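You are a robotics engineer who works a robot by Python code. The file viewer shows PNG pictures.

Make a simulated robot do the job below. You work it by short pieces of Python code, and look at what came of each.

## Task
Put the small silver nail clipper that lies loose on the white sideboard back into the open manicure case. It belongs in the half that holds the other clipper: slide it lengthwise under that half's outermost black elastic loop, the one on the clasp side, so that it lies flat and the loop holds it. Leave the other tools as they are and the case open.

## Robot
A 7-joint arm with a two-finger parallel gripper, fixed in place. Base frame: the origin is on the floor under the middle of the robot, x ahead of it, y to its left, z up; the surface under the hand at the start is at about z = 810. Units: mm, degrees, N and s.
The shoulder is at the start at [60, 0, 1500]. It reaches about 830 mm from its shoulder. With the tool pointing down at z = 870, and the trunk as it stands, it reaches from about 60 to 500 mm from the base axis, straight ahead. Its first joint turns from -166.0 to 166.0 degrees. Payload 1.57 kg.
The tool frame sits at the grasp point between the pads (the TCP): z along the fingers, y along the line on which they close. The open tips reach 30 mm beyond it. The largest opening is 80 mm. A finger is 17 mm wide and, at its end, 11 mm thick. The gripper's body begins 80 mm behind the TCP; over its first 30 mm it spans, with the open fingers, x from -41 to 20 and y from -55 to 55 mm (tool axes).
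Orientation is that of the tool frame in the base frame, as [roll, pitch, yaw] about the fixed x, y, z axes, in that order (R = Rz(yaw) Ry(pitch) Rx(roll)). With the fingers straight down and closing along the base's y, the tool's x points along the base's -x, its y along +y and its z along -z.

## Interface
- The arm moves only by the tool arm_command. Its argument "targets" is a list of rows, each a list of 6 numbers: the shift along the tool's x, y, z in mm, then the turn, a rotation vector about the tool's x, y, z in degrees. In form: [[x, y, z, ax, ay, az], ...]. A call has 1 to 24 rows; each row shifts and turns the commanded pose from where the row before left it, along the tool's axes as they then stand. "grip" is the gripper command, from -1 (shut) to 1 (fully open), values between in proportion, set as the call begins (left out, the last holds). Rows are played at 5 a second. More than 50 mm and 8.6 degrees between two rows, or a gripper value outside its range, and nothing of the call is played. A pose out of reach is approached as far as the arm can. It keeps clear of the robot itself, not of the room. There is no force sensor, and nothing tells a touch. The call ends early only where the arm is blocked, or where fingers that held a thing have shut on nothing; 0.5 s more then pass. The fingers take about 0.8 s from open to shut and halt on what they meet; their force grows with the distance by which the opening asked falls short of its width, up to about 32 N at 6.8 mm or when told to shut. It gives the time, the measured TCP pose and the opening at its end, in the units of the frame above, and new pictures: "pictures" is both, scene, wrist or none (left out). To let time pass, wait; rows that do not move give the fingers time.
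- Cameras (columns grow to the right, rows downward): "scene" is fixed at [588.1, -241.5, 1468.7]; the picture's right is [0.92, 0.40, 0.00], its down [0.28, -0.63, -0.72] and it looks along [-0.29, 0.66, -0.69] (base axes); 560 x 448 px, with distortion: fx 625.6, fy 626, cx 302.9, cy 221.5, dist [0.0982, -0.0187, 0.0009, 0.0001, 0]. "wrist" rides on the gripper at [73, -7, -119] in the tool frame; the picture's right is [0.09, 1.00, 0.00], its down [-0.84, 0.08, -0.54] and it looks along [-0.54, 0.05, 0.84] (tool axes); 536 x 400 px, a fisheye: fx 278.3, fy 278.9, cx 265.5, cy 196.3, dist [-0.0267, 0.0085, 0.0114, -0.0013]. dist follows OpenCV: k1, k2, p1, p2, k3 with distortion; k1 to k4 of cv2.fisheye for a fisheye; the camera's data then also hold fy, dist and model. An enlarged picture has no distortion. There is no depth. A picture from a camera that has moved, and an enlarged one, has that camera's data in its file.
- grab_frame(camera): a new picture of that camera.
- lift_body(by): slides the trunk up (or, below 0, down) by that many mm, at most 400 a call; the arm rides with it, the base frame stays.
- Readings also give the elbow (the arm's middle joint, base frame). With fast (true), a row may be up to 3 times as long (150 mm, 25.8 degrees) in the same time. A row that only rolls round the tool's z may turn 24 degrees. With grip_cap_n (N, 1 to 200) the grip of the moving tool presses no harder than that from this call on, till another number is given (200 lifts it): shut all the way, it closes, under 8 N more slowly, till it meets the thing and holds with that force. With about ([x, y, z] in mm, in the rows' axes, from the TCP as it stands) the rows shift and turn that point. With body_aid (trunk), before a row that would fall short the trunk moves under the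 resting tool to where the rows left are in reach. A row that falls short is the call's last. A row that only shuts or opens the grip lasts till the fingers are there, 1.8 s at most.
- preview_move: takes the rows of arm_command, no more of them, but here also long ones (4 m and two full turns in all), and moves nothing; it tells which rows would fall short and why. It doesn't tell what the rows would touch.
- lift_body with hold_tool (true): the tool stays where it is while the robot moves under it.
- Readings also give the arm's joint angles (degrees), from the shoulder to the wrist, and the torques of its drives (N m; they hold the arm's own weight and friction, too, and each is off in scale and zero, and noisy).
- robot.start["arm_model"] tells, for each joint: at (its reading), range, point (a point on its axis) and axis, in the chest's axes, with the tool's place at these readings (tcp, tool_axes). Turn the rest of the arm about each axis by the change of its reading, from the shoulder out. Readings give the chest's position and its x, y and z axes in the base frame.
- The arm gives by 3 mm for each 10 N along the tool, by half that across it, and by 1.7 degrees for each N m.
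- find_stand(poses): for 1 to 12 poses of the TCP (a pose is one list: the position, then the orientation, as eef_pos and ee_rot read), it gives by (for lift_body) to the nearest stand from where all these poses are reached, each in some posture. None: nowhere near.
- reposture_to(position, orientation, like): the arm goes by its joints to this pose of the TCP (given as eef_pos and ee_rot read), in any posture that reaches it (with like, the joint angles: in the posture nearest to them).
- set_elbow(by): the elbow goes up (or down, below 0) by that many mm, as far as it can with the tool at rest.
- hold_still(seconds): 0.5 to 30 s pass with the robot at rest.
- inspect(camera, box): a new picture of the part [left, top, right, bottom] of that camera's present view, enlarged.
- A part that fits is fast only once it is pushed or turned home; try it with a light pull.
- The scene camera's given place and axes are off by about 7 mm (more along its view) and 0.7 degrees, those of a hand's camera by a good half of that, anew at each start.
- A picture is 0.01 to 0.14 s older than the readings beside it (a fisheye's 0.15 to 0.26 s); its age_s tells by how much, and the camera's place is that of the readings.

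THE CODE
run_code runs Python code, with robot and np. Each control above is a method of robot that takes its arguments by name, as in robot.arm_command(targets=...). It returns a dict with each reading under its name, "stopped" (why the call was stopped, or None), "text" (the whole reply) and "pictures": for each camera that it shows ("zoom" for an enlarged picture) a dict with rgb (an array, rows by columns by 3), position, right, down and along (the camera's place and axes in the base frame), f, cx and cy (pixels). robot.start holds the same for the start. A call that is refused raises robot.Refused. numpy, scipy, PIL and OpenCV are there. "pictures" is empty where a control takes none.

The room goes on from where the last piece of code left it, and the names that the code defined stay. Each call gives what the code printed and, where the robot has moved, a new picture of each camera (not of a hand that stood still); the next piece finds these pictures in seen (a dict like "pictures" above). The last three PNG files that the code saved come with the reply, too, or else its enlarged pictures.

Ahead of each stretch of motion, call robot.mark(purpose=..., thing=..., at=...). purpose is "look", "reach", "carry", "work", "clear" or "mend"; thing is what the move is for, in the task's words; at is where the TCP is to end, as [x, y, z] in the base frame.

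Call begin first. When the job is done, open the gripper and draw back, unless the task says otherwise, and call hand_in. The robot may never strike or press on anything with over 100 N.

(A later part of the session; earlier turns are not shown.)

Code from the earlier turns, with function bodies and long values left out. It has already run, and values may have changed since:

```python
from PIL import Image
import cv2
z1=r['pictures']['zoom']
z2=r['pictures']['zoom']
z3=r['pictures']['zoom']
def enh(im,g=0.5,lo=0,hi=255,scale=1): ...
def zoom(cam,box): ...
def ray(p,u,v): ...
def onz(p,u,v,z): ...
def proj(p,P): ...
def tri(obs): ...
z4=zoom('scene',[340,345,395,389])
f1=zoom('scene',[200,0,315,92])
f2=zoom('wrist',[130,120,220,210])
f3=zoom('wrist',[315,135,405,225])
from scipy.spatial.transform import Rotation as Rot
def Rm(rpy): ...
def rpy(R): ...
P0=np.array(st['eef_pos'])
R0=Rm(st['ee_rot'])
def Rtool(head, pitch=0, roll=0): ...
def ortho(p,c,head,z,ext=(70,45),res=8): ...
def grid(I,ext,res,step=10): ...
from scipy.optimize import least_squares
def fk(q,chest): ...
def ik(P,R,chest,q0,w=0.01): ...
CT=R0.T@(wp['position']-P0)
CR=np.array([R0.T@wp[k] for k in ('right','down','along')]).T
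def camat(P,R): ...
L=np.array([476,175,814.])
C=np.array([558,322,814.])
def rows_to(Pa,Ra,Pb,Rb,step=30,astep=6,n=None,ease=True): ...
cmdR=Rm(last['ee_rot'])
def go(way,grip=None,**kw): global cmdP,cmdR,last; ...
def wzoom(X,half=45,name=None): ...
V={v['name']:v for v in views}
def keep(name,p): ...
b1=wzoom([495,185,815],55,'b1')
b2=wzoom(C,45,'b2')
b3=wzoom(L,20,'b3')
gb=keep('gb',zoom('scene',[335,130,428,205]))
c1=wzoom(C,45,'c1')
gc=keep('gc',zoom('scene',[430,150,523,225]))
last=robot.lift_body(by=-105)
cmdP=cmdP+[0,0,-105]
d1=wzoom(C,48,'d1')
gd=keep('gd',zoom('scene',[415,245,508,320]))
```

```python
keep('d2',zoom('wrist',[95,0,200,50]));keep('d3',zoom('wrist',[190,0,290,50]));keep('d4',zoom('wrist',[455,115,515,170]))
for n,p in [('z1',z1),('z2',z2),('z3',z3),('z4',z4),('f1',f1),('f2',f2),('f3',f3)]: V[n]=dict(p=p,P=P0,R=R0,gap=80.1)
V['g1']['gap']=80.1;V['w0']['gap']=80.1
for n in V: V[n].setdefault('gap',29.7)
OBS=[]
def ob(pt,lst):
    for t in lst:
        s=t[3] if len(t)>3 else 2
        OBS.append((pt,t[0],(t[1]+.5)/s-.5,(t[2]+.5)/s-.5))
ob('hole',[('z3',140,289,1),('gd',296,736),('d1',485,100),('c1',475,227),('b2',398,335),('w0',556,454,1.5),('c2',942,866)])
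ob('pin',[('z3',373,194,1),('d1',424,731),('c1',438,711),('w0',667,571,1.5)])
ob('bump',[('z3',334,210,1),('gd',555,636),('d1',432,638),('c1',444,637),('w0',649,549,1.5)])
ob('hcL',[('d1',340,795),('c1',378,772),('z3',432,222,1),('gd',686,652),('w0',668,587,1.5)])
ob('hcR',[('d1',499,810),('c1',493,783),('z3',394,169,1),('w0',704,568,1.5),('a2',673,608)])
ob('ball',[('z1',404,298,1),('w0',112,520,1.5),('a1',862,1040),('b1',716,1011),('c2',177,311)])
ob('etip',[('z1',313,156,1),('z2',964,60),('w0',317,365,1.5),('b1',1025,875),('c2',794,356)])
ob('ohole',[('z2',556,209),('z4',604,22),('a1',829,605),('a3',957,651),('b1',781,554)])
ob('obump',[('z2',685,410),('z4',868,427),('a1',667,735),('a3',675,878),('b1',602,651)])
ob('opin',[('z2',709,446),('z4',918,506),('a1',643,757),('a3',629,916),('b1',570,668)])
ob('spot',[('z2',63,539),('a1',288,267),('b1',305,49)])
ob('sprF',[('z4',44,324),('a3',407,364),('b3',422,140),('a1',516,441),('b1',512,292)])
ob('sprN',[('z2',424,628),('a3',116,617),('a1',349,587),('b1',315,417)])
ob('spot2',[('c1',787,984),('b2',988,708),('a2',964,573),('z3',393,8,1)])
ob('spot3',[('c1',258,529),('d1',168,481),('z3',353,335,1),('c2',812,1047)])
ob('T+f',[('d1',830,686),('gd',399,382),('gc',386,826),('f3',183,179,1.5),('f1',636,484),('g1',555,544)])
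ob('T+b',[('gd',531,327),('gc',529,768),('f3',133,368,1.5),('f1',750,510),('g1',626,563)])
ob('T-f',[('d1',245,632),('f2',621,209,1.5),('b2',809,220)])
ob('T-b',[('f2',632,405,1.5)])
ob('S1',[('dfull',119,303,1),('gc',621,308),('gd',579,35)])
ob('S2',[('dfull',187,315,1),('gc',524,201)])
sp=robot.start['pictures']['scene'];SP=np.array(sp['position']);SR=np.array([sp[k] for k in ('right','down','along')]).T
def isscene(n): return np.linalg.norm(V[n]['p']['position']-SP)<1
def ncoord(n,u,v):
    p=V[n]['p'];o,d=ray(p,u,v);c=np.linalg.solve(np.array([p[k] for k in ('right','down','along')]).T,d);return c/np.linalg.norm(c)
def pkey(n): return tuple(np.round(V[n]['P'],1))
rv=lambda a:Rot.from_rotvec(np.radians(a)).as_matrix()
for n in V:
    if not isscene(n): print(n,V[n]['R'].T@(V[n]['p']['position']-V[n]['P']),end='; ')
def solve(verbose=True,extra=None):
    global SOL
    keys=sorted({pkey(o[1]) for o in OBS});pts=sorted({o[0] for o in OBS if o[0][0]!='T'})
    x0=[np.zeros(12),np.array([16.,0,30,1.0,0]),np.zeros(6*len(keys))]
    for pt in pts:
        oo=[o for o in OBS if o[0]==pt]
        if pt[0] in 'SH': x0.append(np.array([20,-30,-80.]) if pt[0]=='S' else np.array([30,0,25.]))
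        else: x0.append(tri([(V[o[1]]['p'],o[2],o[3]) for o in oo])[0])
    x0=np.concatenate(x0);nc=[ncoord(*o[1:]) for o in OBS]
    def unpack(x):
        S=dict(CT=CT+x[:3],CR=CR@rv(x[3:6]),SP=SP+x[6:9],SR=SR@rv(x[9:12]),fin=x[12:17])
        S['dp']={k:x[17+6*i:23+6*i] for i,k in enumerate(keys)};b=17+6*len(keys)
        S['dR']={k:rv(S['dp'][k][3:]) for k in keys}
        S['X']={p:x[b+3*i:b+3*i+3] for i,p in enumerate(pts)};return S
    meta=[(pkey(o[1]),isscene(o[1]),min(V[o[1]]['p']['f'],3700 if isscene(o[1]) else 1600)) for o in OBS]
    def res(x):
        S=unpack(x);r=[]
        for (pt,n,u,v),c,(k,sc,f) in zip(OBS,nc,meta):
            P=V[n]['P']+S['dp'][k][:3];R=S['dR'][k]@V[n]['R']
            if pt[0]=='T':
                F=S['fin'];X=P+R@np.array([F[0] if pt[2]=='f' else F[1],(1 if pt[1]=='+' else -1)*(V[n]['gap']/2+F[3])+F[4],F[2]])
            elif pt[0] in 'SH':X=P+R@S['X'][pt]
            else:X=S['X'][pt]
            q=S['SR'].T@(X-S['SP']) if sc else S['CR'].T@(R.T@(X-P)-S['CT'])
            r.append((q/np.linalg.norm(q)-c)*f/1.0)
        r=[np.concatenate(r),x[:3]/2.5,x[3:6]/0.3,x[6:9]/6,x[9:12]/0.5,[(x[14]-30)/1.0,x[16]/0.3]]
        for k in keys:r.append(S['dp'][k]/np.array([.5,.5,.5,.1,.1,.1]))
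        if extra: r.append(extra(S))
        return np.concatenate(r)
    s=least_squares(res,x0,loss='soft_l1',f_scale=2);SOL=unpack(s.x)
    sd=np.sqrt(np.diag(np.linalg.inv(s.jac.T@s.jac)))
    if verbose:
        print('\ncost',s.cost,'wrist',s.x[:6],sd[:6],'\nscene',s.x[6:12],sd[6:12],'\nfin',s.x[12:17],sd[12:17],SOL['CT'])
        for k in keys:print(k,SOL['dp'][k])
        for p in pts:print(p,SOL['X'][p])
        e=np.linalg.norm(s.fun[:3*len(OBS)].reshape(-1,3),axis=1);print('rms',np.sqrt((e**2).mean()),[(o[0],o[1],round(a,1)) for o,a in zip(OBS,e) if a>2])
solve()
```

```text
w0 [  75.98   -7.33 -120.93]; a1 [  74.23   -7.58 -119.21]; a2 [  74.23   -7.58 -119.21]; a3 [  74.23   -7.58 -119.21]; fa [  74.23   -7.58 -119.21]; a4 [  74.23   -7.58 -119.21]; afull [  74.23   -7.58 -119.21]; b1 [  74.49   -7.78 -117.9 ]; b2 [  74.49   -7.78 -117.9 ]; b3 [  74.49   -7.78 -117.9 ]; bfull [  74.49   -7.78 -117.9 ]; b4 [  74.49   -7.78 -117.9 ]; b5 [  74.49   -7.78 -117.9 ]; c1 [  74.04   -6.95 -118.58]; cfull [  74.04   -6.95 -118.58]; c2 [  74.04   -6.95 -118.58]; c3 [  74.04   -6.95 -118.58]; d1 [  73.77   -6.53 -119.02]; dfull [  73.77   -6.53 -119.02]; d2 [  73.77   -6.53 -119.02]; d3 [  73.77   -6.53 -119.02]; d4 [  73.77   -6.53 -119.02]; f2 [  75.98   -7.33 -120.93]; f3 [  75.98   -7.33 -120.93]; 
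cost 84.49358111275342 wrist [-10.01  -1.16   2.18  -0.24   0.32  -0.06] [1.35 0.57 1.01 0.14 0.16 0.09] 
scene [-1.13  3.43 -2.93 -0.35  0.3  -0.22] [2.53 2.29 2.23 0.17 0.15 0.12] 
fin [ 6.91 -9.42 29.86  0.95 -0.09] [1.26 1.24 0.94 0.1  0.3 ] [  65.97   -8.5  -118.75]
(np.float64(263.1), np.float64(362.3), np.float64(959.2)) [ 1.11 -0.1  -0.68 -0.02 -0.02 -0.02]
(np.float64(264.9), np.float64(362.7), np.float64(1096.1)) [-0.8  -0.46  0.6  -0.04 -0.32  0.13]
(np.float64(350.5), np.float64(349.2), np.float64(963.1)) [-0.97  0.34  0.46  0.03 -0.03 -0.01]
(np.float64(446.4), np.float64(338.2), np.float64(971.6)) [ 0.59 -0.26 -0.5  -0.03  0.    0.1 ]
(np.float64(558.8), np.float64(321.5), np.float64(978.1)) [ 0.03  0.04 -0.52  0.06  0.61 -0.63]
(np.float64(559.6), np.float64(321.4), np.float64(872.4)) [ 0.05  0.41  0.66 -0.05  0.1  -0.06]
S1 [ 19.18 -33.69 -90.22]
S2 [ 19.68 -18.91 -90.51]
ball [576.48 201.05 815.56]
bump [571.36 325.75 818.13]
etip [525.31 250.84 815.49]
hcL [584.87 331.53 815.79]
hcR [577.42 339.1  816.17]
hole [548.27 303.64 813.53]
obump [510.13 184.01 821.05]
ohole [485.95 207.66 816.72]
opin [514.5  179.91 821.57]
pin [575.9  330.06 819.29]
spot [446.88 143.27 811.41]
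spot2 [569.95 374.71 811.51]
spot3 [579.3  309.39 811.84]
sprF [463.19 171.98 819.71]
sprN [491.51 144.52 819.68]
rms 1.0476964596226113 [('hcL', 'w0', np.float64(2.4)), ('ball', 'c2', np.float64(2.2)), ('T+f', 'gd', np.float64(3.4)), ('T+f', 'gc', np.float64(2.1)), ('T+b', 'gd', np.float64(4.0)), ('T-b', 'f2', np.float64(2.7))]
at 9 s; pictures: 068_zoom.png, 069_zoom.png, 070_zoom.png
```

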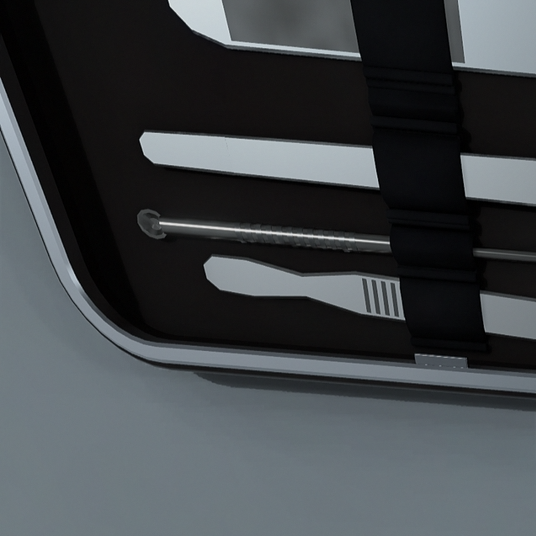

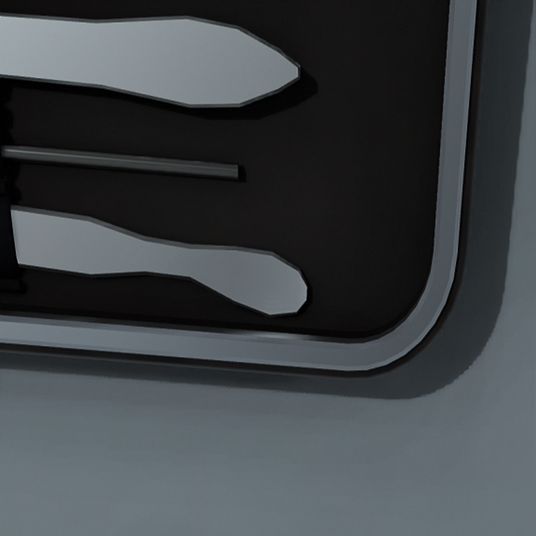

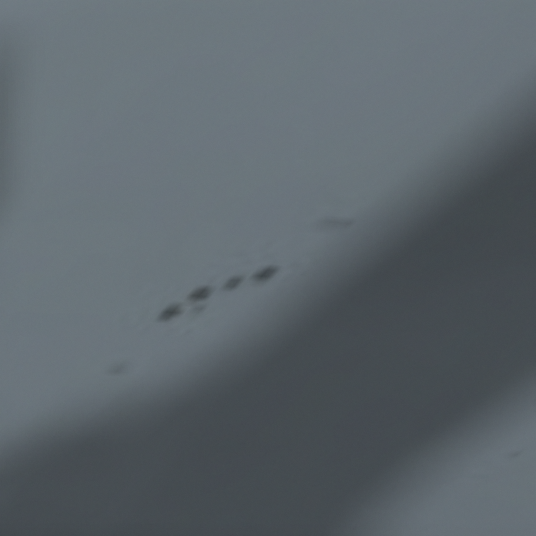

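```python
for n in ['w0','a1','b1','c1','d1']:
    M=np.array([V[n]['p'][k] for k in ('right','down','along')]).T
    print(n,np.degrees(Rot.from_matrix(CR.T@V[n]['R'].T@M).as_rotvec()))
def sheet(obs,fn,half=24,sc=4,cols=6,g=0.6):
    tiles=[]
    for pt,n,u,v in obs:
        im=V[n]['p']['rgb'];M=np.array([[sc,0,half*sc-sc*u],[0,sc,half*sc-sc*v]],float)
        t=cv2.warpAffine(im,M,(2*half*sc,2*half*sc),flags=cv2.INTER_CUBIC)
        l,h=np.percentile(t[t.sum(2)>0],[0.5,99.8]);t=np.array(enh(t,0.8,l,h))
        cv2.drawMarker(t,(half*sc,half*sc),(255,0,0),cv2.MARKER_CROSS,10,1);cv2.putText(t,pt+' '+n,(2,12),0,0.45,(255,255,0));tiles.append(t)
    while len(tiles)%cols:tiles.append(np.zeros_like(tiles[0]))
    Image.fromarray(np.vstack([np.hstack(tiles[i:i+cols]) for i in range(0,len(tiles),cols)])).save(fn)
sheet([o for o in OBS if o[0] in('hole','pin','bump','hcL','hcR')],'a.png')
sheet([o for o in OBS if o[0][0] in 'TS' or o[0].startswith('spot')],'b.png')
Image.fromarray(np.hstack([np.array(enh(V['c3']['p']['rgb'],1,40,170)),np.array(enh(V['d4']['p']['rgb'],1,40,170))])).save('c.png')
```

```text
w0 [ 0. -0.  0.]
a1 [-0.26 -0.04  0.1 ]
b1 [-0.17 -0.09 -0.03]
c1 [-0.05 -0.09  0.02]
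d1 [-0.31 -0.12 -0.01]
at 9 s; pictures: a.png, b.png, c.png
```

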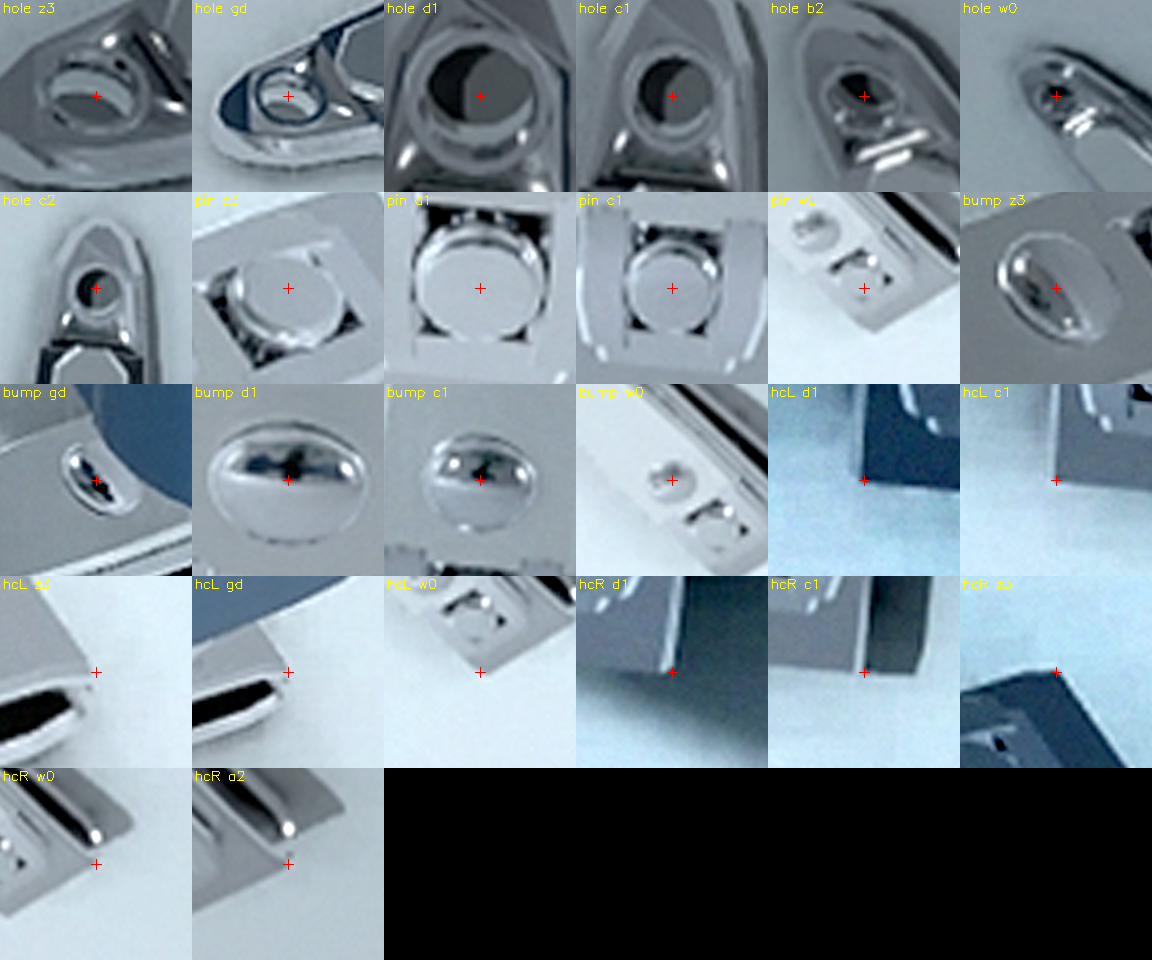

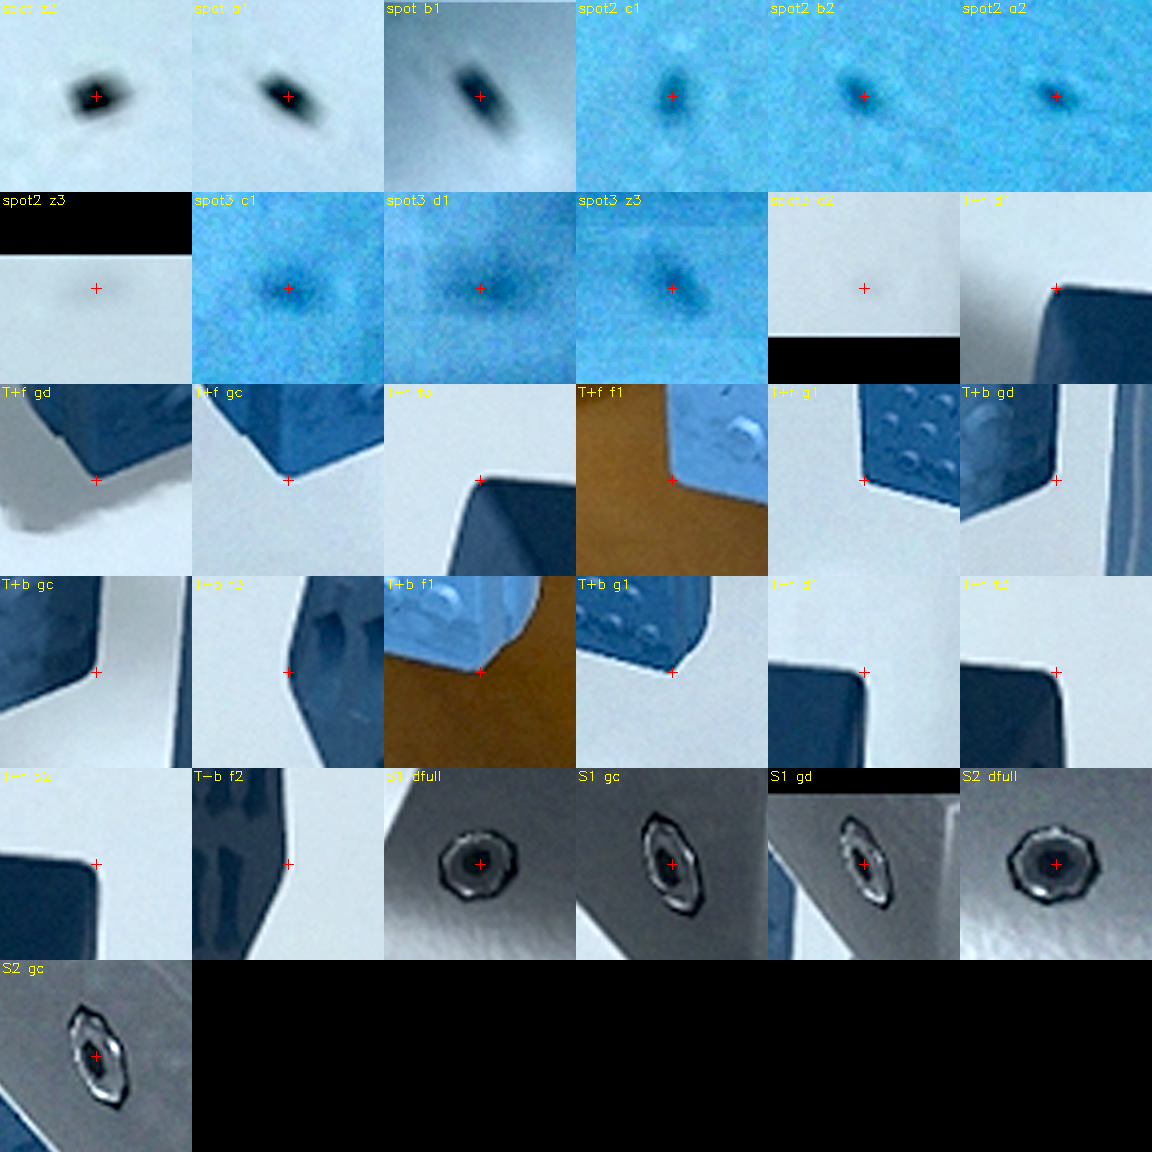

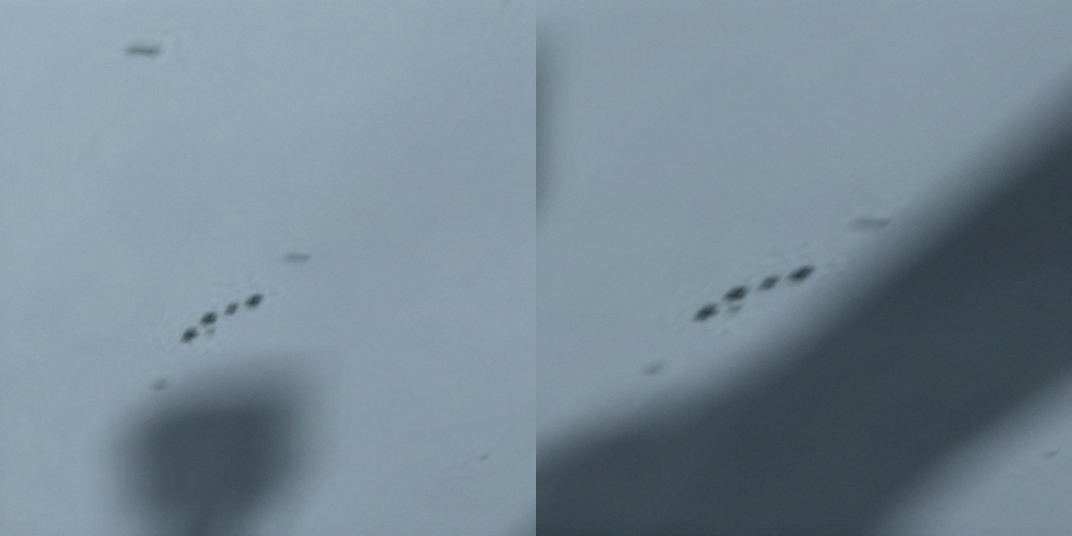

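```python
s5=keep('s5',zoom('scene',[345,195,415,251]))
enh(s5['rgb'],1,40,170,2).save('a.png')
ob('ball',[('d2',151,223,1)]);ob('etip',[('d3',238,171,1)])
ob('dot1',[('c3',189,334.5,1),('d4',170,313,1)]);ob('dot4',[('c3',254,300.5,1),('d4',265,273,1)])
d1b=zoom('wrist',[215,85,311,157])
print(d1b['cx'],d1b['cy'],d1b['f'],d1['cx'],d1['cy'],d1['f'],d1b['position'],d1['position'])
enh(d1b['rgb'],0.7,0,200,2).save('b.png')
solve()
```

```text
282.1 680.7 1446.4 253.3 616.7 1464.9 [498.6 252.9 978.4] [498.6 252.9 978.4]

cost 88.65645962997215 wrist [-9.38 -0.88  2.4  -0.32  0.21 -0.09] [1.33 0.55 1.01 0.14 0.15 0.09] 
scene [-1.33  2.57 -3.54 -0.29  0.31 -0.21] [2.46 2.25 2.21 0.16 0.15 0.12] 
fin [ 7.39 -8.93 29.82  0.91 -0.11] [1.24 1.22 0.94 0.1  0.3 ] [  66.59   -8.22 -118.53]
(np.float64(263.1), np.float64(362.3), np.float64(959.2)) [ 1.14 -0.08 -0.66 -0.02 -0.02 -0.02]
(np.float64(264.9), np.float64(362.7), np.float64(1096.1)) [-0.79 -0.4   0.57 -0.05 -0.29  0.14]
(np.float64(350.5), np.float64(349.2), np.float64(963.1)) [-1.01  0.28  0.46  0.03 -0.04 -0.03]
(np.float64(446.4), np.float64(338.2), np.float64(971.6)) [ 0.46 -0.32 -0.32 -0.06  0.01  0.1 ]
(np.float64(558.8), np.float64(321.5), np.float64(978.1)) [ 0.03 -0.05 -0.39  0.07  0.72 -0.65]
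(np.float64(559.6), np.float64(321.4), np.float64(872.4)) [ 0.14  0.61  0.34 -0.05  0.09 -0.04]
S1 [ 19.68 -33.49 -90.09]
S2 [ 20.19 -18.72 -90.33]
ball [576.07 200.45 816.13]
bump [570.92 325.32 818.43]
dot1 [426.81 444.01 811.94]
dot4 [412.92 446.42 811.03]
etip [524.85 250.34 815.89]
hcL [584.43 331.11 816.07]
hcR [576.97 338.61 816.53]
hole [547.87 303.25 813.92]
obump [509.74 183.56 821.38]
ohole [485.56 207.26 817.01]
opin [514.1  179.46 821.91]
pin [575.45 329.62 819.59]
spot [446.49 142.88 811.69]
spot2 [569.55 374.18 811.9 ]
spot3 [578.86 309.05 812.08]
sprF [462.79 171.59 819.97]
sprN [491.12 144.07 820.01]
rms 1.0829599667962493 [('hcL', 'w0', np.float64(2.6)), ('T+f', 'gd', np.float64(4.1)), ('T+f', 'gc', np.float64(2.2)), ('T+b', 'gd', np.float64(4.9)), ('T+b', 'gc', np.float64(2.1)), ('T-b', 'f2', np.float64(2.6))]
at 9 s; pictures: a.png, b.png
```

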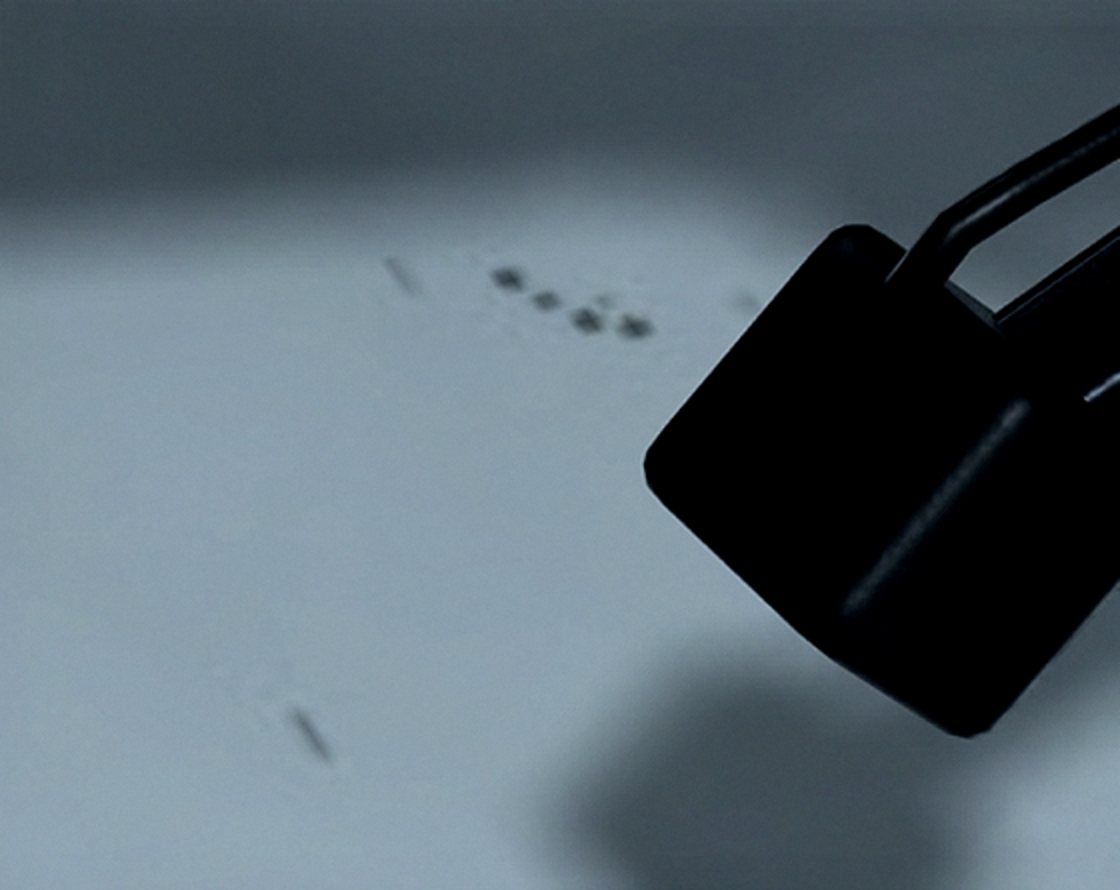

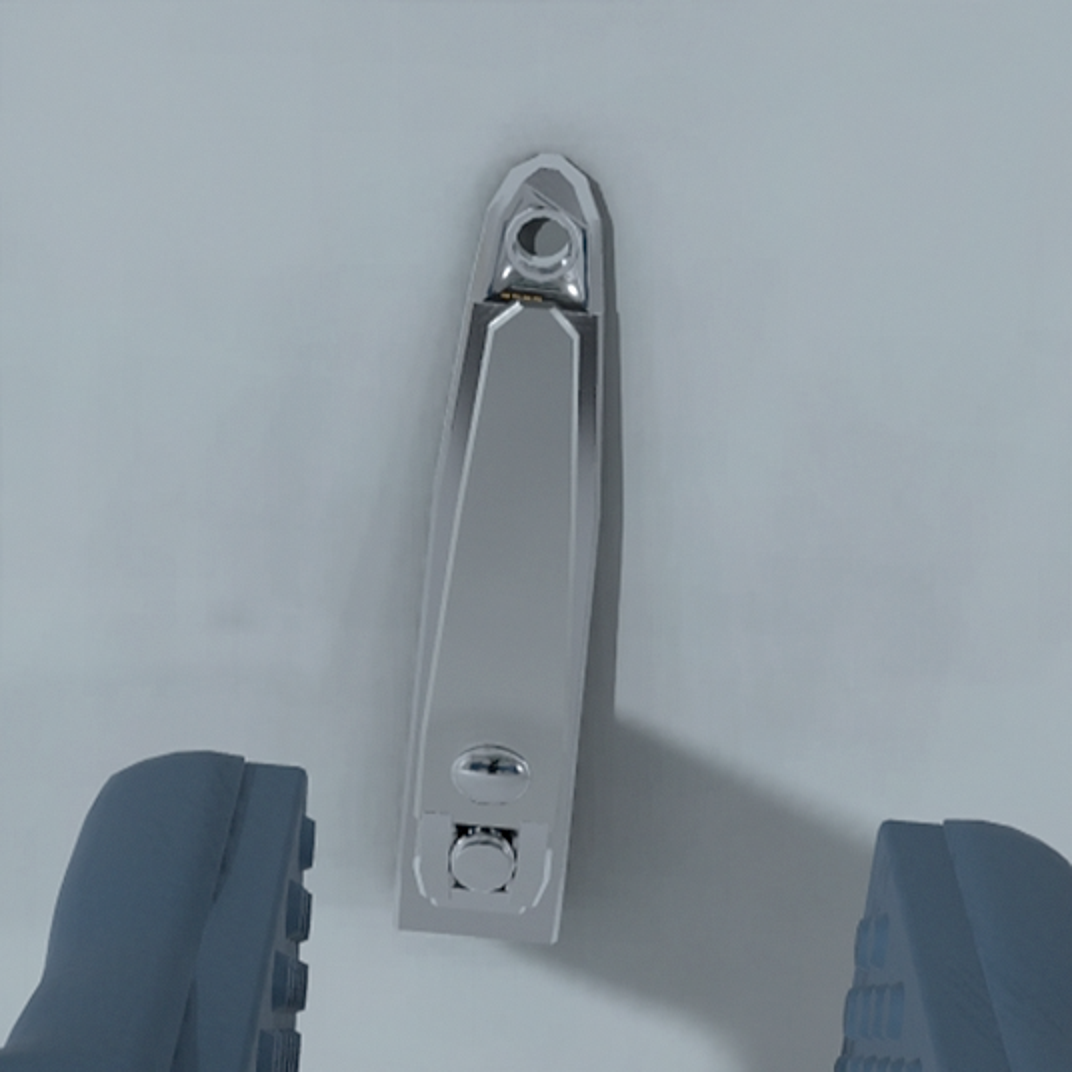

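```python
ob('dot1',[('s5',634,327)]);ob('dot4',[('s5',508,278)]);ob('dash',[('s5',311,734),('c3',142,50,1)])
# prior of the wrist camera: mean of the given poses
ws=['w0','a1','b1','c1','d1']
CT=np.mean([V[n]['R'].T@(V[n]['p']['position']-V[n]['P']) for n in ws],0)
CR=Rot.from_matrix([V[n]['R'].T@np.array([V[n]['p'][k] for k in ('right','down','along')]).T for n in ws]).mean().as_matrix()
SR=Rot.from_matrix(SR).as_matrix()
TABLE=['spot','spot2','spot3','dot1','dot4','dash']
def solve(verbose=True,sp_=0.8,sr_=0.25,sf=0.003,extra=None,show=None):
    global SOL
    keys=sorted({pkey(o[1]) for o in OBS});pts=sorted({o[0] for o in OBS if o[0][0]!='T'})
    x0=[np.zeros(12),np.array([8.,-8,30,1.0,0,0,0,811]),np.zeros(6*len(keys))]
    for pt in pts:
        oo=[o for o in OBS if o[0]==pt]
        if pt in SOL['X']: x0.append(SOL['X'][pt])
        elif pt[0] in 'SH': x0.append(np.array([20,-30,-80.]) if pt[0]=='S' else np.array([30,0,25.]))
        else: x0.append(tri([(V[o[1]]['p'],o[2],o[3]) for o in oo])[0])
    x0=np.concatenate(x0);nc=np.array([ncoord(*o[1:]) for o in OBS])
    ki=np.array([keys.index(pkey(o[1])) for o in OBS]);sc=np.array([isscene(o[1]) for o in OBS])
    fw=np.array([min(V[o[1]]['p']['f'],3700 if s else 1600) for o,s in zip(OBS,sc)])
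    Ps=np.array([V[o[1]]['P'] for o in OBS]);Rs=np.array([V[o[1]]['R'] for o in OBS])
    isT=np.array([o[0][0]=='T' for o in OBS]);intool=np.array([o[0][0] in 'TSH' for o in OBS])
    pi=np.array([0 if t else pts.index(o[0]) for o,t in zip(OBS,isT)])
    fr=np.array([t and o[0][2]=='f' for o,t in zip(OBS,isT)]);sg=np.array([1 if o[0][1]=='+' else -1 for o in OBS]);gp=np.array([V[o[1]]['gap'] for o in OBS])
    b=20+6*len(keys);ti=[pts.index(t) for t in TABLE]
    def unpack(x):
        S=dict(CT=CT+x[:3],CR=CR@rv(x[3:6]),SP=SP+x[6:9],SR=SR@rv(x[9:12]),fin=x[12:17],fs=1+x[17:19],zt=x[19])
        S['dp']={k:x[20+6*i:26+6*i] for i,k in enumerate(keys)};S['X']={p:x[b+3*i:b+3*i+3] for i,p in enumerate(pts)};return S
    def res(x):
        S=unpack(x);dp=x[20:b].reshape(-1,6);P=Ps+dp[ki,:3];R=rv(dp[:,3:])[ki]@Rs;F=S['fin']
        X=x[b:].reshape(-1,3)[pi].copy()
        X[isT]=np.c_[np.where(fr,F[0],F[1]),sg*(gp/2+F[3])+F[4],np.full(len(OBS),F[2])][isT]
        X[intool]=(P+np.einsum('nij,nj->ni',R,X))[intool]
        q=np.where(sc[:,None],(X-S['SP'])@S['SR'],(np.einsum('nji,nj->ni',R,X-P)-S['CT'])@S['CR'])
        q[:,:2]*=np.where(sc,S['fs'][1],S['fs'][0])[:,None]
        e=((q/np.linalg.norm(q,axis=1)[:,None]-nc)*fw[:,None]).ravel();e=e/(1+(e/2)**2)**0.25
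        r=[e,x[:3]/3,x[3:6]/0.35,x[6:9]/6,x[9:12]/0.5,[(x[14]-30)/0.5,x[16]/0.2,(x[12]+x[13])/0.5],x[17:19]/sf,(dp/np.array([sp_]*3+[sr_]*3)).ravel(),(x[b:].reshape(-1,3)[ti,2]-x[19])/0.1]
        if extra:r.append(extra(S))
        return np.concatenate(r)
    s=least_squares(res,x0,x_scale='jac');SOL=unpack(s.x)
    sd=np.sqrt(np.diag(np.linalg.pinv(s.jac.T@s.jac)))
    e=np.linalg.norm(s.fun[:3*len(OBS)].reshape(-1,3),axis=1)
    if verbose:
        print('cost',s.cost,'wrist',s.x[:6],sd[:6],'\nscene',s.x[6:12],sd[6:12],'\nfin',s.x[12:17],sd[12:17],SOL['CT'],'f%',s.x[17:19]*100,'zt',s.x[19],sd[19])
        for k in keys:print(np.array(k),SOL['dp'][k])
        for p in (pts if show is None else show):print(p,SOL['X'][p])
    print('rms',np.sqrt((e**2).mean()),[(o[0],o[1],round(float(a),1)) for o,a in zip(OBS,e) if a>1.8])
solve();solve(sf=0.02,show=[])
```

```text
cost 61.370402718083156 wrist [-7.81 -0.24  1.5  -0.04  0.09 -0.15] [0.55 0.47 0.69 0.15 0.14 0.08] 
scene [ 1.38  0.21 -3.64 -0.14  0.13 -0.17] [2.31 2.21 2.38 0.13 0.15 0.1 ] 
fin [ 8.2  -8.11 29.98  0.83 -0.04] [0.26 0.25 0.49 0.09 0.2 ] [  66.69   -7.47 -117.62] f% [-0.37  0.03] zt 811.6638265006605 0.9025107773879195
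[263.1 362.3 959.2] [ 0.75 -0.1  -0.58 -0.05 -0.04 -0.05]
[ 264.9  362.7 1096.1] [-1.01 -0.35  0.95 -0.05 -0.36  0.23]
[350.5 349.2 963.1] [-0.88  0.21  0.44  0.01 -0.13 -0.02]
[446.4 338.2 971.6] [ 0.68 -0.39 -0.23 -0.1  -0.01  0.17]
[558.8 321.5 978.1] [ 0.25  0.34 -0.94  0.01  0.76 -0.61]
[559.6 321.4 872.4] [ 0.18  0.28  0.43 -0.08  0.11 -0.02]
S1 [ 19.68 -33.16 -89.05]
S2 [ 20.1  -18.23 -89.28]
ball [575.57 199.61 816.08]
bump [570.31 324.42 818.33]
dash [417.02 378.57 811.66]
dot1 [426.91 442.39 811.66]
dot4 [413.59 443.97 811.66]
etip [524.35 249.63 815.65]
hcL [583.79 330.17 815.96]
hcR [576.38 337.71 816.3 ]
hole [547.31 302.41 813.77]
obump [509.33 182.52 821.26]
ohole [485.05 206.32 816.85]
opin [513.71 178.4  821.8 ]
pin [574.83 328.69 819.47]
spot [446.01 141.77 811.65]
spot2 [568.88 373.27 811.67]
spot3 [578.34 308.23 811.68]
sprF [462.35 170.57 819.81]
sprN [490.73 142.9  819.93]
rms 0.9141436930372859 [('T+f', 'gd', 3.3), ('T+f', 'gc', 2.4), ('T+b', 'gd', 3.5), ('T+b', 'gc', 2.5), ('T-b', 'f2', 2.3)]
cost 59.71842777866943 wrist [-8.27 -0.15  2.07 -0.01  0.07 -0.15] [0.59 0.47 0.74 0.15 0.14 0.08] 
scene [ 1.55 -0.7  -2.96 -0.13  0.14 -0.16] [2.48 3.76 3.95 0.13 0.15 0.1 ] 
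fin [ 8.19 -8.1  29.97  0.82 -0.03] [0.26 0.25 0.49 0.09 0.2 ] [  66.23   -7.39 -117.06] f% [-0.82  0.14] zt 811.6436498325464 0.9092514657282775
[263.1 362.3 959.2] [ 0.67 -0.11 -0.54 -0.04 -0.04 -0.05]
[ 264.9  362.7 1096.1] [-1.06 -0.36  1.01 -0.01 -0.33  0.26]
[350.5 349.2 963.1] [-0.65  0.22  0.2   0.03 -0.1   0.  ]
[446.4 338.2 971.6] [ 0.74 -0.3  -0.24 -0.09 -0.01  0.18]
[558.8 321.5 978.1] [ 0.21  0.43 -0.94  0.01  0.71 -0.63]
[559.6 321.4 872.4] [ 0.06  0.14  0.56 -0.08  0.09 -0.05]
rms 0.9058446888833525 [('pin', 'w0', 2.0), ('T+f', 'gd', 3.2), ('T+f', 'gc', 2.1), ('T+b', 'gd', 3.5), ('T+b', 'gc', 2.3), ('T-b', 'f2', 2.2)]
at 9 s; pictures: none, as the robot has not moved
```

```python
def pose(n):
    d=SOL['dp'].get(pkey(n),np.zeros(6));return V[n]['P']+d[:3],rv(d[3:])@V[n]['R']
def intool(n,X):
    P,R=pose(n);return R.T@(X-P)
def rep(): print([intool('d1',SOL['X'][k]) for k in('hole','pin')],pose('d1')[0][2]-SOL['zt'])
rep()
solve(sp_=1.5,sr_=0.6,show=[]);rep()
OBS_all=list(OBS)
OBS=[o for o in OBS_all if o[1]!='gc'and o[0]!='S2']
solve(show=[]);rep()
```

```text
[array([31.17, -5.27, 55.07]), array([-7.31, -5.55, 55.27])] 61.32037373378569
cost 47.388103216495765 wrist [-7.56 -0.06  1.32 -0.08  0.03 -0.21] [0.69 0.63 0.75 0.22 0.2  0.09] 
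scene [ 2.69 -1.61 -2.52 -0.09  0.08 -0.09] [3.05 2.62 2.78 0.16 0.2  0.17] 
fin [ 8.22 -8.07 29.96  0.83 -0.02] [0.26 0.26 0.49 0.1  0.2 ] [  66.94   -7.3  -117.81] f% [-0.23  0.03] zt 810.9360258756232 1.2010722234774485
[263.1 362.3 959.2] [ 0.49 -0.03 -0.33 -0.04 -0.05 -0.05]
[ 264.9  362.7 1096.1] [-1.29 -0.02  1.48 -0.02 -0.26  0.18]
[350.5 349.2 963.1] [-1.8   0.26  0.27  0.06 -0.18 -0.04]
[446.4 338.2 971.6] [ 0.71 -0.5  -0.13 -0.03  0.15  0.13]
[558.8 321.5 978.1] [ 1.07  0.18 -1.07  0.02  1.1  -0.68]
[559.6 321.4 872.4] [ 0.65  0.2  -0.05 -0.11  0.47 -0.05]
rms 0.8663563516431293 [('T+f', 'gd', 3.1), ('T+b', 'gd', 3.5), ('T+b', 'gc', 2.2), ('T-b', 'f2', 2.0)]
[array([31.16, -5.29, 55.2 ]), array([-7.38, -5.56, 55.28])] 61.408974156645286
cost 46.02414432665859 wrist [-7.1   0.07  0.96 -0.19 -0.03 -0.21] [0.58 0.47 0.72 0.15 0.14 0.08] 
scene [ 2.43  0.85 -2.53 -0.2   0.07 -0.17] [2.44 2.34 2.53 0.14 0.15 0.1 ] 
fin [ 8.18 -8.09 29.97  0.9  -0.  ] [0.25 0.25 0.49 0.09 0.2 ] [  67.4    -7.16 -118.16] f% [-0.18  0.02] zt 812.0857889016511 1.0146616748927606
[263.1 362.3 959.2] [ 0.92 -0.03 -0.59 -0.04 -0.05 -0.06]
[ 264.9  362.7 1096.1] [-0.78 -0.04  0.99 -0.03 -0.24  0.23]
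[350.5 349.2 963.1] [-0.69  0.22  0.24  0.03 -0.08  0.01]
[446.4 338.2 971.6] [ 0.83 -0.48 -0.44 -0.1   0.    0.25]
[558.8 321.5 978.1] [-1.06  0.02 -0.53  0.04  0.33 -0.59]
[559.6 321.4 872.4] [ 0.74  0.29  0.36 -0.11  0.18  0.06]
rms 0.8104289483502523 [('hcL', 'w0', 1.9), ('T+f', 'gd', 3.5), ('T+b', 'gd', 3.8)]
[array([31.27, -5.31, 54.46]), array([-7.27, -5.57, 54.77])] 60.67900991354668
at 9 s; pictures: none, as the robot has not moved
```

```python
def cam(n):
    p=dict(V[n]['p'])
    if isscene(n): p['position']=SOL['SP'];M=SOL['SR'];s=SOL['fs'][1]
    else:
        P,R=pose(n);p['position']=P+R@SOL['CT'];M=R@SOL['CR'];s=SOL['fs'][0]
    p['right'],p['down'],p['along']=M.T;p['f']=p['f']*s
    if 'fy' in p:p['fy']=p['fy']*s
    return p
def Xof(pt,n):
    P,R=pose(n);F=SOL['fin']
    if pt[0]=='T':return P+R@np.array([F[0] if pt[2]=='f' else F[1],(1 if pt[1]=='+' else -1)*(V[n]['gap']/2+F[3])+F[4],F[2]])
    if pt[0] in 'SH':return P+R@SOL['X'][pt]
    return SOL['X'][pt]
for o in sorted(OBS,key=lambda o:o[1]): print(o[1],o[0],np.array(o[2:])-proj(cam(o[1]),Xof(o[0],o[1])),end=' | ')
gd2=keep('gd2',zoom('scene',[430,262,490,312]))
I=np.array(enh(gd2['rgb'],0.7,0,200,2))
for pt in ['T+f','T+b','T-f','hole','bump','hcL']:
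    u,v=proj(cam('gd2'),Xof(pt,'gd2'));cv2.drawMarker(I,(int(round(u*2+.5)),int(round(v*2+.5))),(255,0,0),cv2.MARKER_CROSS,14,1)
Image.fromarray(I).save('a.png')
```

```text
a1 ball [ 0.18 -0.48] | a1 ohole [-0.07  0.47] | a1 obump [-0.26  0.11] | a1 opin [0.82 0.16] | a1 spot [-0.02 -0.58] | a1 sprF [0.07 0.2 ] | a1 sprN [0.06 0.25] | a2 hcR [-0.58  0.04] | a2 spot2 [-0.08 -0.28] | a3 ohole [0.21 0.81] | a3 obump [ 0.54 -0.01] | a3 opin [ 0.43 -0.17] | a3 sprF [-0.82  0.27] | a3 sprN [-0.29 -0.83] | b1 ball [-0.31  0.41] | b1 etip [0.76 0.54] | b1 ohole [ 0.79 -0.67] | b1 obump [-0.29  0.1 ] | b1 opin [-1.76  0.26] | b1 spot [-0.1  0. ] | b1 sprF [-0.18 -0.17] | b1 sprN [-0.27  0.09] | b2 hole [-0.37 -0.07] | b2 spot2 [0.34 0.14] | b2 T-f [0.04 0.02] | b3 sprF [ 0.77 -0.79] | c1 hole [-0.38  0.48] | c1 pin [-0.14 -0.  ] | c1 bump [-0.16  0.35] | c1 hcL [ 0.23 -0.08] | c1 hcR [0.64 0.14] | c1 spot2 [-0.31  0.03] | c1 spot3 [0.51 0.18] | c2 hole [-0.57 -1.12] | c2 ball [-0.16  0.69] | c2 etip [ 0.4  -0.14] | c2 spot3 [-1.01  0.09] | c3 dot1 [ 0.03 -0.41] | c3 dot4 [ 0.54 -0.09] | c3 dash [ 0.03 -0.41] | d1 hole [0.53 0.57] | d1 pin [-0.08 -0.5 ] | d1 bump [-0.73  0.55] | d1 hcL [0.52 0.68] | d1 hcR [0.23 0.18] | d1 spot3 [-0.28  0.35] | d1 T+f [-0.07 -0.22] | d1 T-f [-0.08 -0.36] | d2 ball [-0.68 -0.5 ] | d3 etip [ 0.13 -0.34] | d4 dot1 [0.04 0.7 ] | d4 dot4 [-0.1  -0.21] | dfull S1 [-0.06  0.07] | f1 T+f [-0.5  -0.48] | f1 T+b [-0.01  0.1 ] | f2 T-f [-0.72  0.19] | f2 T-b [ 0.92 -1.21] | f3 T+f [ 0.27 -0.26] | f3 T+b [-0.35 -0.17] | g1 T+f [0.27 0.31] | g1 T+b [0.29 0.17] | gd hole [-0.53 -1.23] | gd bump [-1.52  0.09] | gd hcL [-0.42  0.59] | gd T+f [ 2.3  -4.97] | gd T+b [ 2.51 -5.99] | gd S1 [-0.01  0.02] | s5 dot1 [-0.16  0.22] | s5 dot4 [0.34 0.11] | s5 dash [ 0.24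 -0.28] | w0 hole [-0.35 -1.  ] | w0 pin [1.35 1.32] | w0 bump [ 0.83 -0.76] | w0 hcL [-2.36  0.09] | w0 hcR [-0.13  0.33] | w0 ball [ 0.31 -0.59] | w0 etip [-0.39  0.41] | z1 ball [-0.04 -0.42] | z1 etip [ 0.2  -1.07] | z2 etip [0.08 1.08] | z2 ohole [-0.4  -0.24] | z2 obump [-0.39  0.27] | z2 opin [-0.63 -0.53] | z2 spot [0.29 0.07] | z2 sprN [ 0.35 -0.13] | z3 hole [0.78 1.93] | z3 pin [-0.23 -0.26] | z3 bump [-0.86 -0.12] | z3 hcL [0.6  0.64] | z3 hcR [0.24 1.28] | z3 spot2 [-0.23  0.14] | z3 spot3 [-1.77 -0.03] | z4 ohole [-0.26  0.96] | z4 obump [ 0.3  -0.33] | z4 opin [0.34 0.85] | z4 sprF [0.67 0.12] |
at 9 s; pictures: a.png
```

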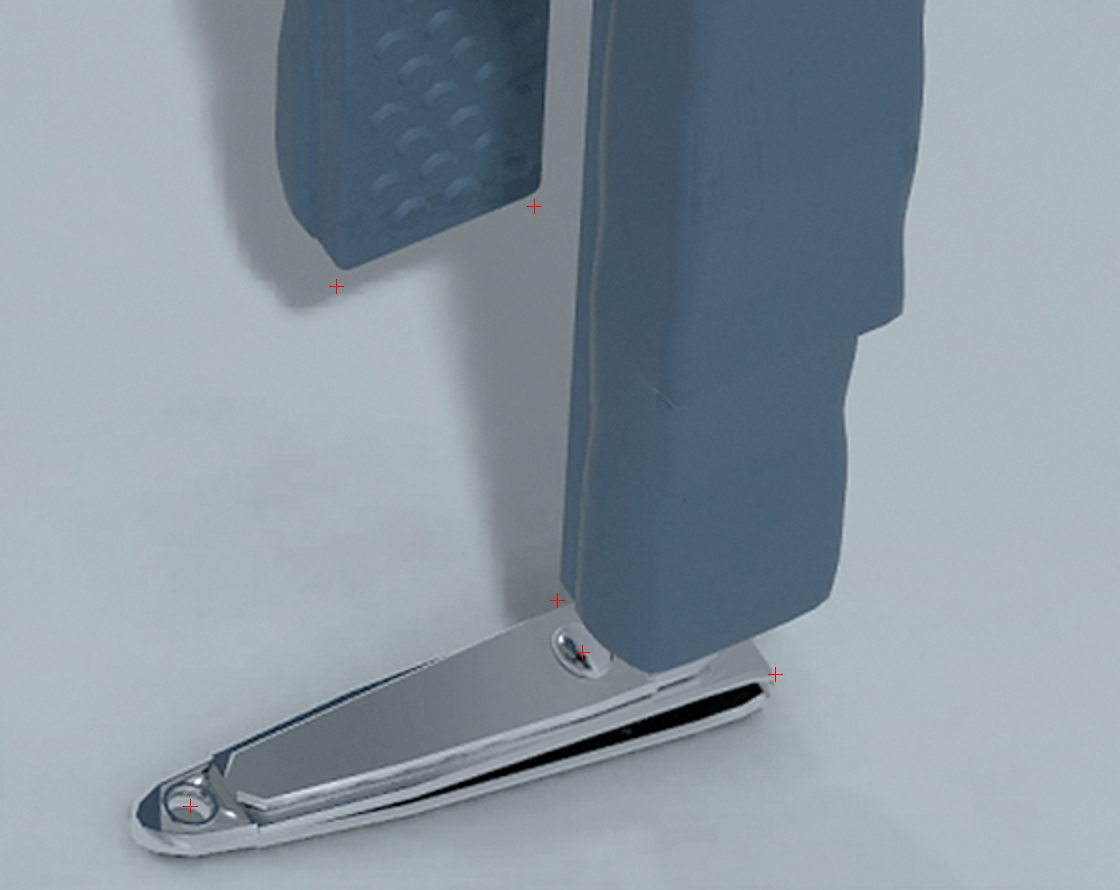

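```python
last=robot.hold_still(seconds=0.5);print(last['text'])
e1=keep('e1',zoom('wrist',[215,85,311,157]));ge=keep('ge',zoom('scene',[430,262,490,312]))
keep('e2',zoom('wrist',[95,0,200,50]));keep('e3',zoom('wrist',[190,0,290,50]));keep('e4',zoom('wrist',[455,115,515,170]))
def track(pa,pb,u,v,h=18,s=25,guess=None):
    A=cv2.cvtColor(pa['rgb'],cv2.COLOR_RGB2GRAY).astype(np.float32);B=cv2.cvtColor(pb['rgb'],cv2.COLOR_RGB2GRAY).astype(np.float32)
    g=(u,v) if guess is None else guess
    T=cv2.getRectSubPix(A,(2*h+1,2*h+1),(float(u),float(v)));W=cv2.getRectSubPix(B,(2*(h+s)+1,2*(h+s)+1),(float(g[0]),float(g[1])))
    m=cv2.matchTemplate(W,T,cv2.TM_CCOEFF_NORMED);j,i=np.unravel_index(m[1:-1,1:-1].argmax(),(2*s-1,2*s-1));i+=1;j+=1
    du=0.5*(m[j,i-1]-m[j,i+1])/(m[j,i-1]-2*m[j,i]+m[j,i+1]);dv=0.5*(m[j-1,i]-m[j+1,i])/(m[j-1,i]-2*m[j,i]+m[j+1,i])
    return np.array([g[0]+i-s+du,g[1]+j-s+dv]),float(m[j,i])
for uv in [(270,120),(241,432),(440,410)]: print(uv,track(d1b,e1,*uv))
for uv in [(172,134),(95,402)]: print(uv,track(gd2,ge,*uv))
enh(e1['rgb'],0.7,0,200,2).save('a.png')
```

```text
time: 9.5
eef_pos: [558.6, 321.4, 871.5]
ee_rot: [179.9, 8.9, -135.9]
finger_gap: 29.7
joint angles: [-39.2, 54.0, 19.0, 43.8, -12.5, -87.4, -17.9]
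joint torques: [0.28, 13.24, -0.77, 4.61, 0.26, 0.23, -0.03]
elbow: [267.9, 155.2, 1092.5]
trunk travel left (down, up): [-620.0, 370.0]
chest position: [0.3, -0.2, 1245.0]
chest axes: [[1.0, 0.0, 0.0], [0.0, 1.0, 0.0], [0.0, 0.0, 1.0]]
(270, 120) (array([270.74, 113.09]), 0.9714816808700562)
(241, 432) (array([241.63, 425.3 ]), 0.9248175621032715)
(440, 410) (array([440.03, 409.98]), 0.9965817928314209)
(172, 134) (array([169.13, 138.62]), 0.9943092465400696)
(95, 402) (array([ 95., 402.]), 0.9985003471374512)
at 10 s; pictures: scene, wrist, a.png
```

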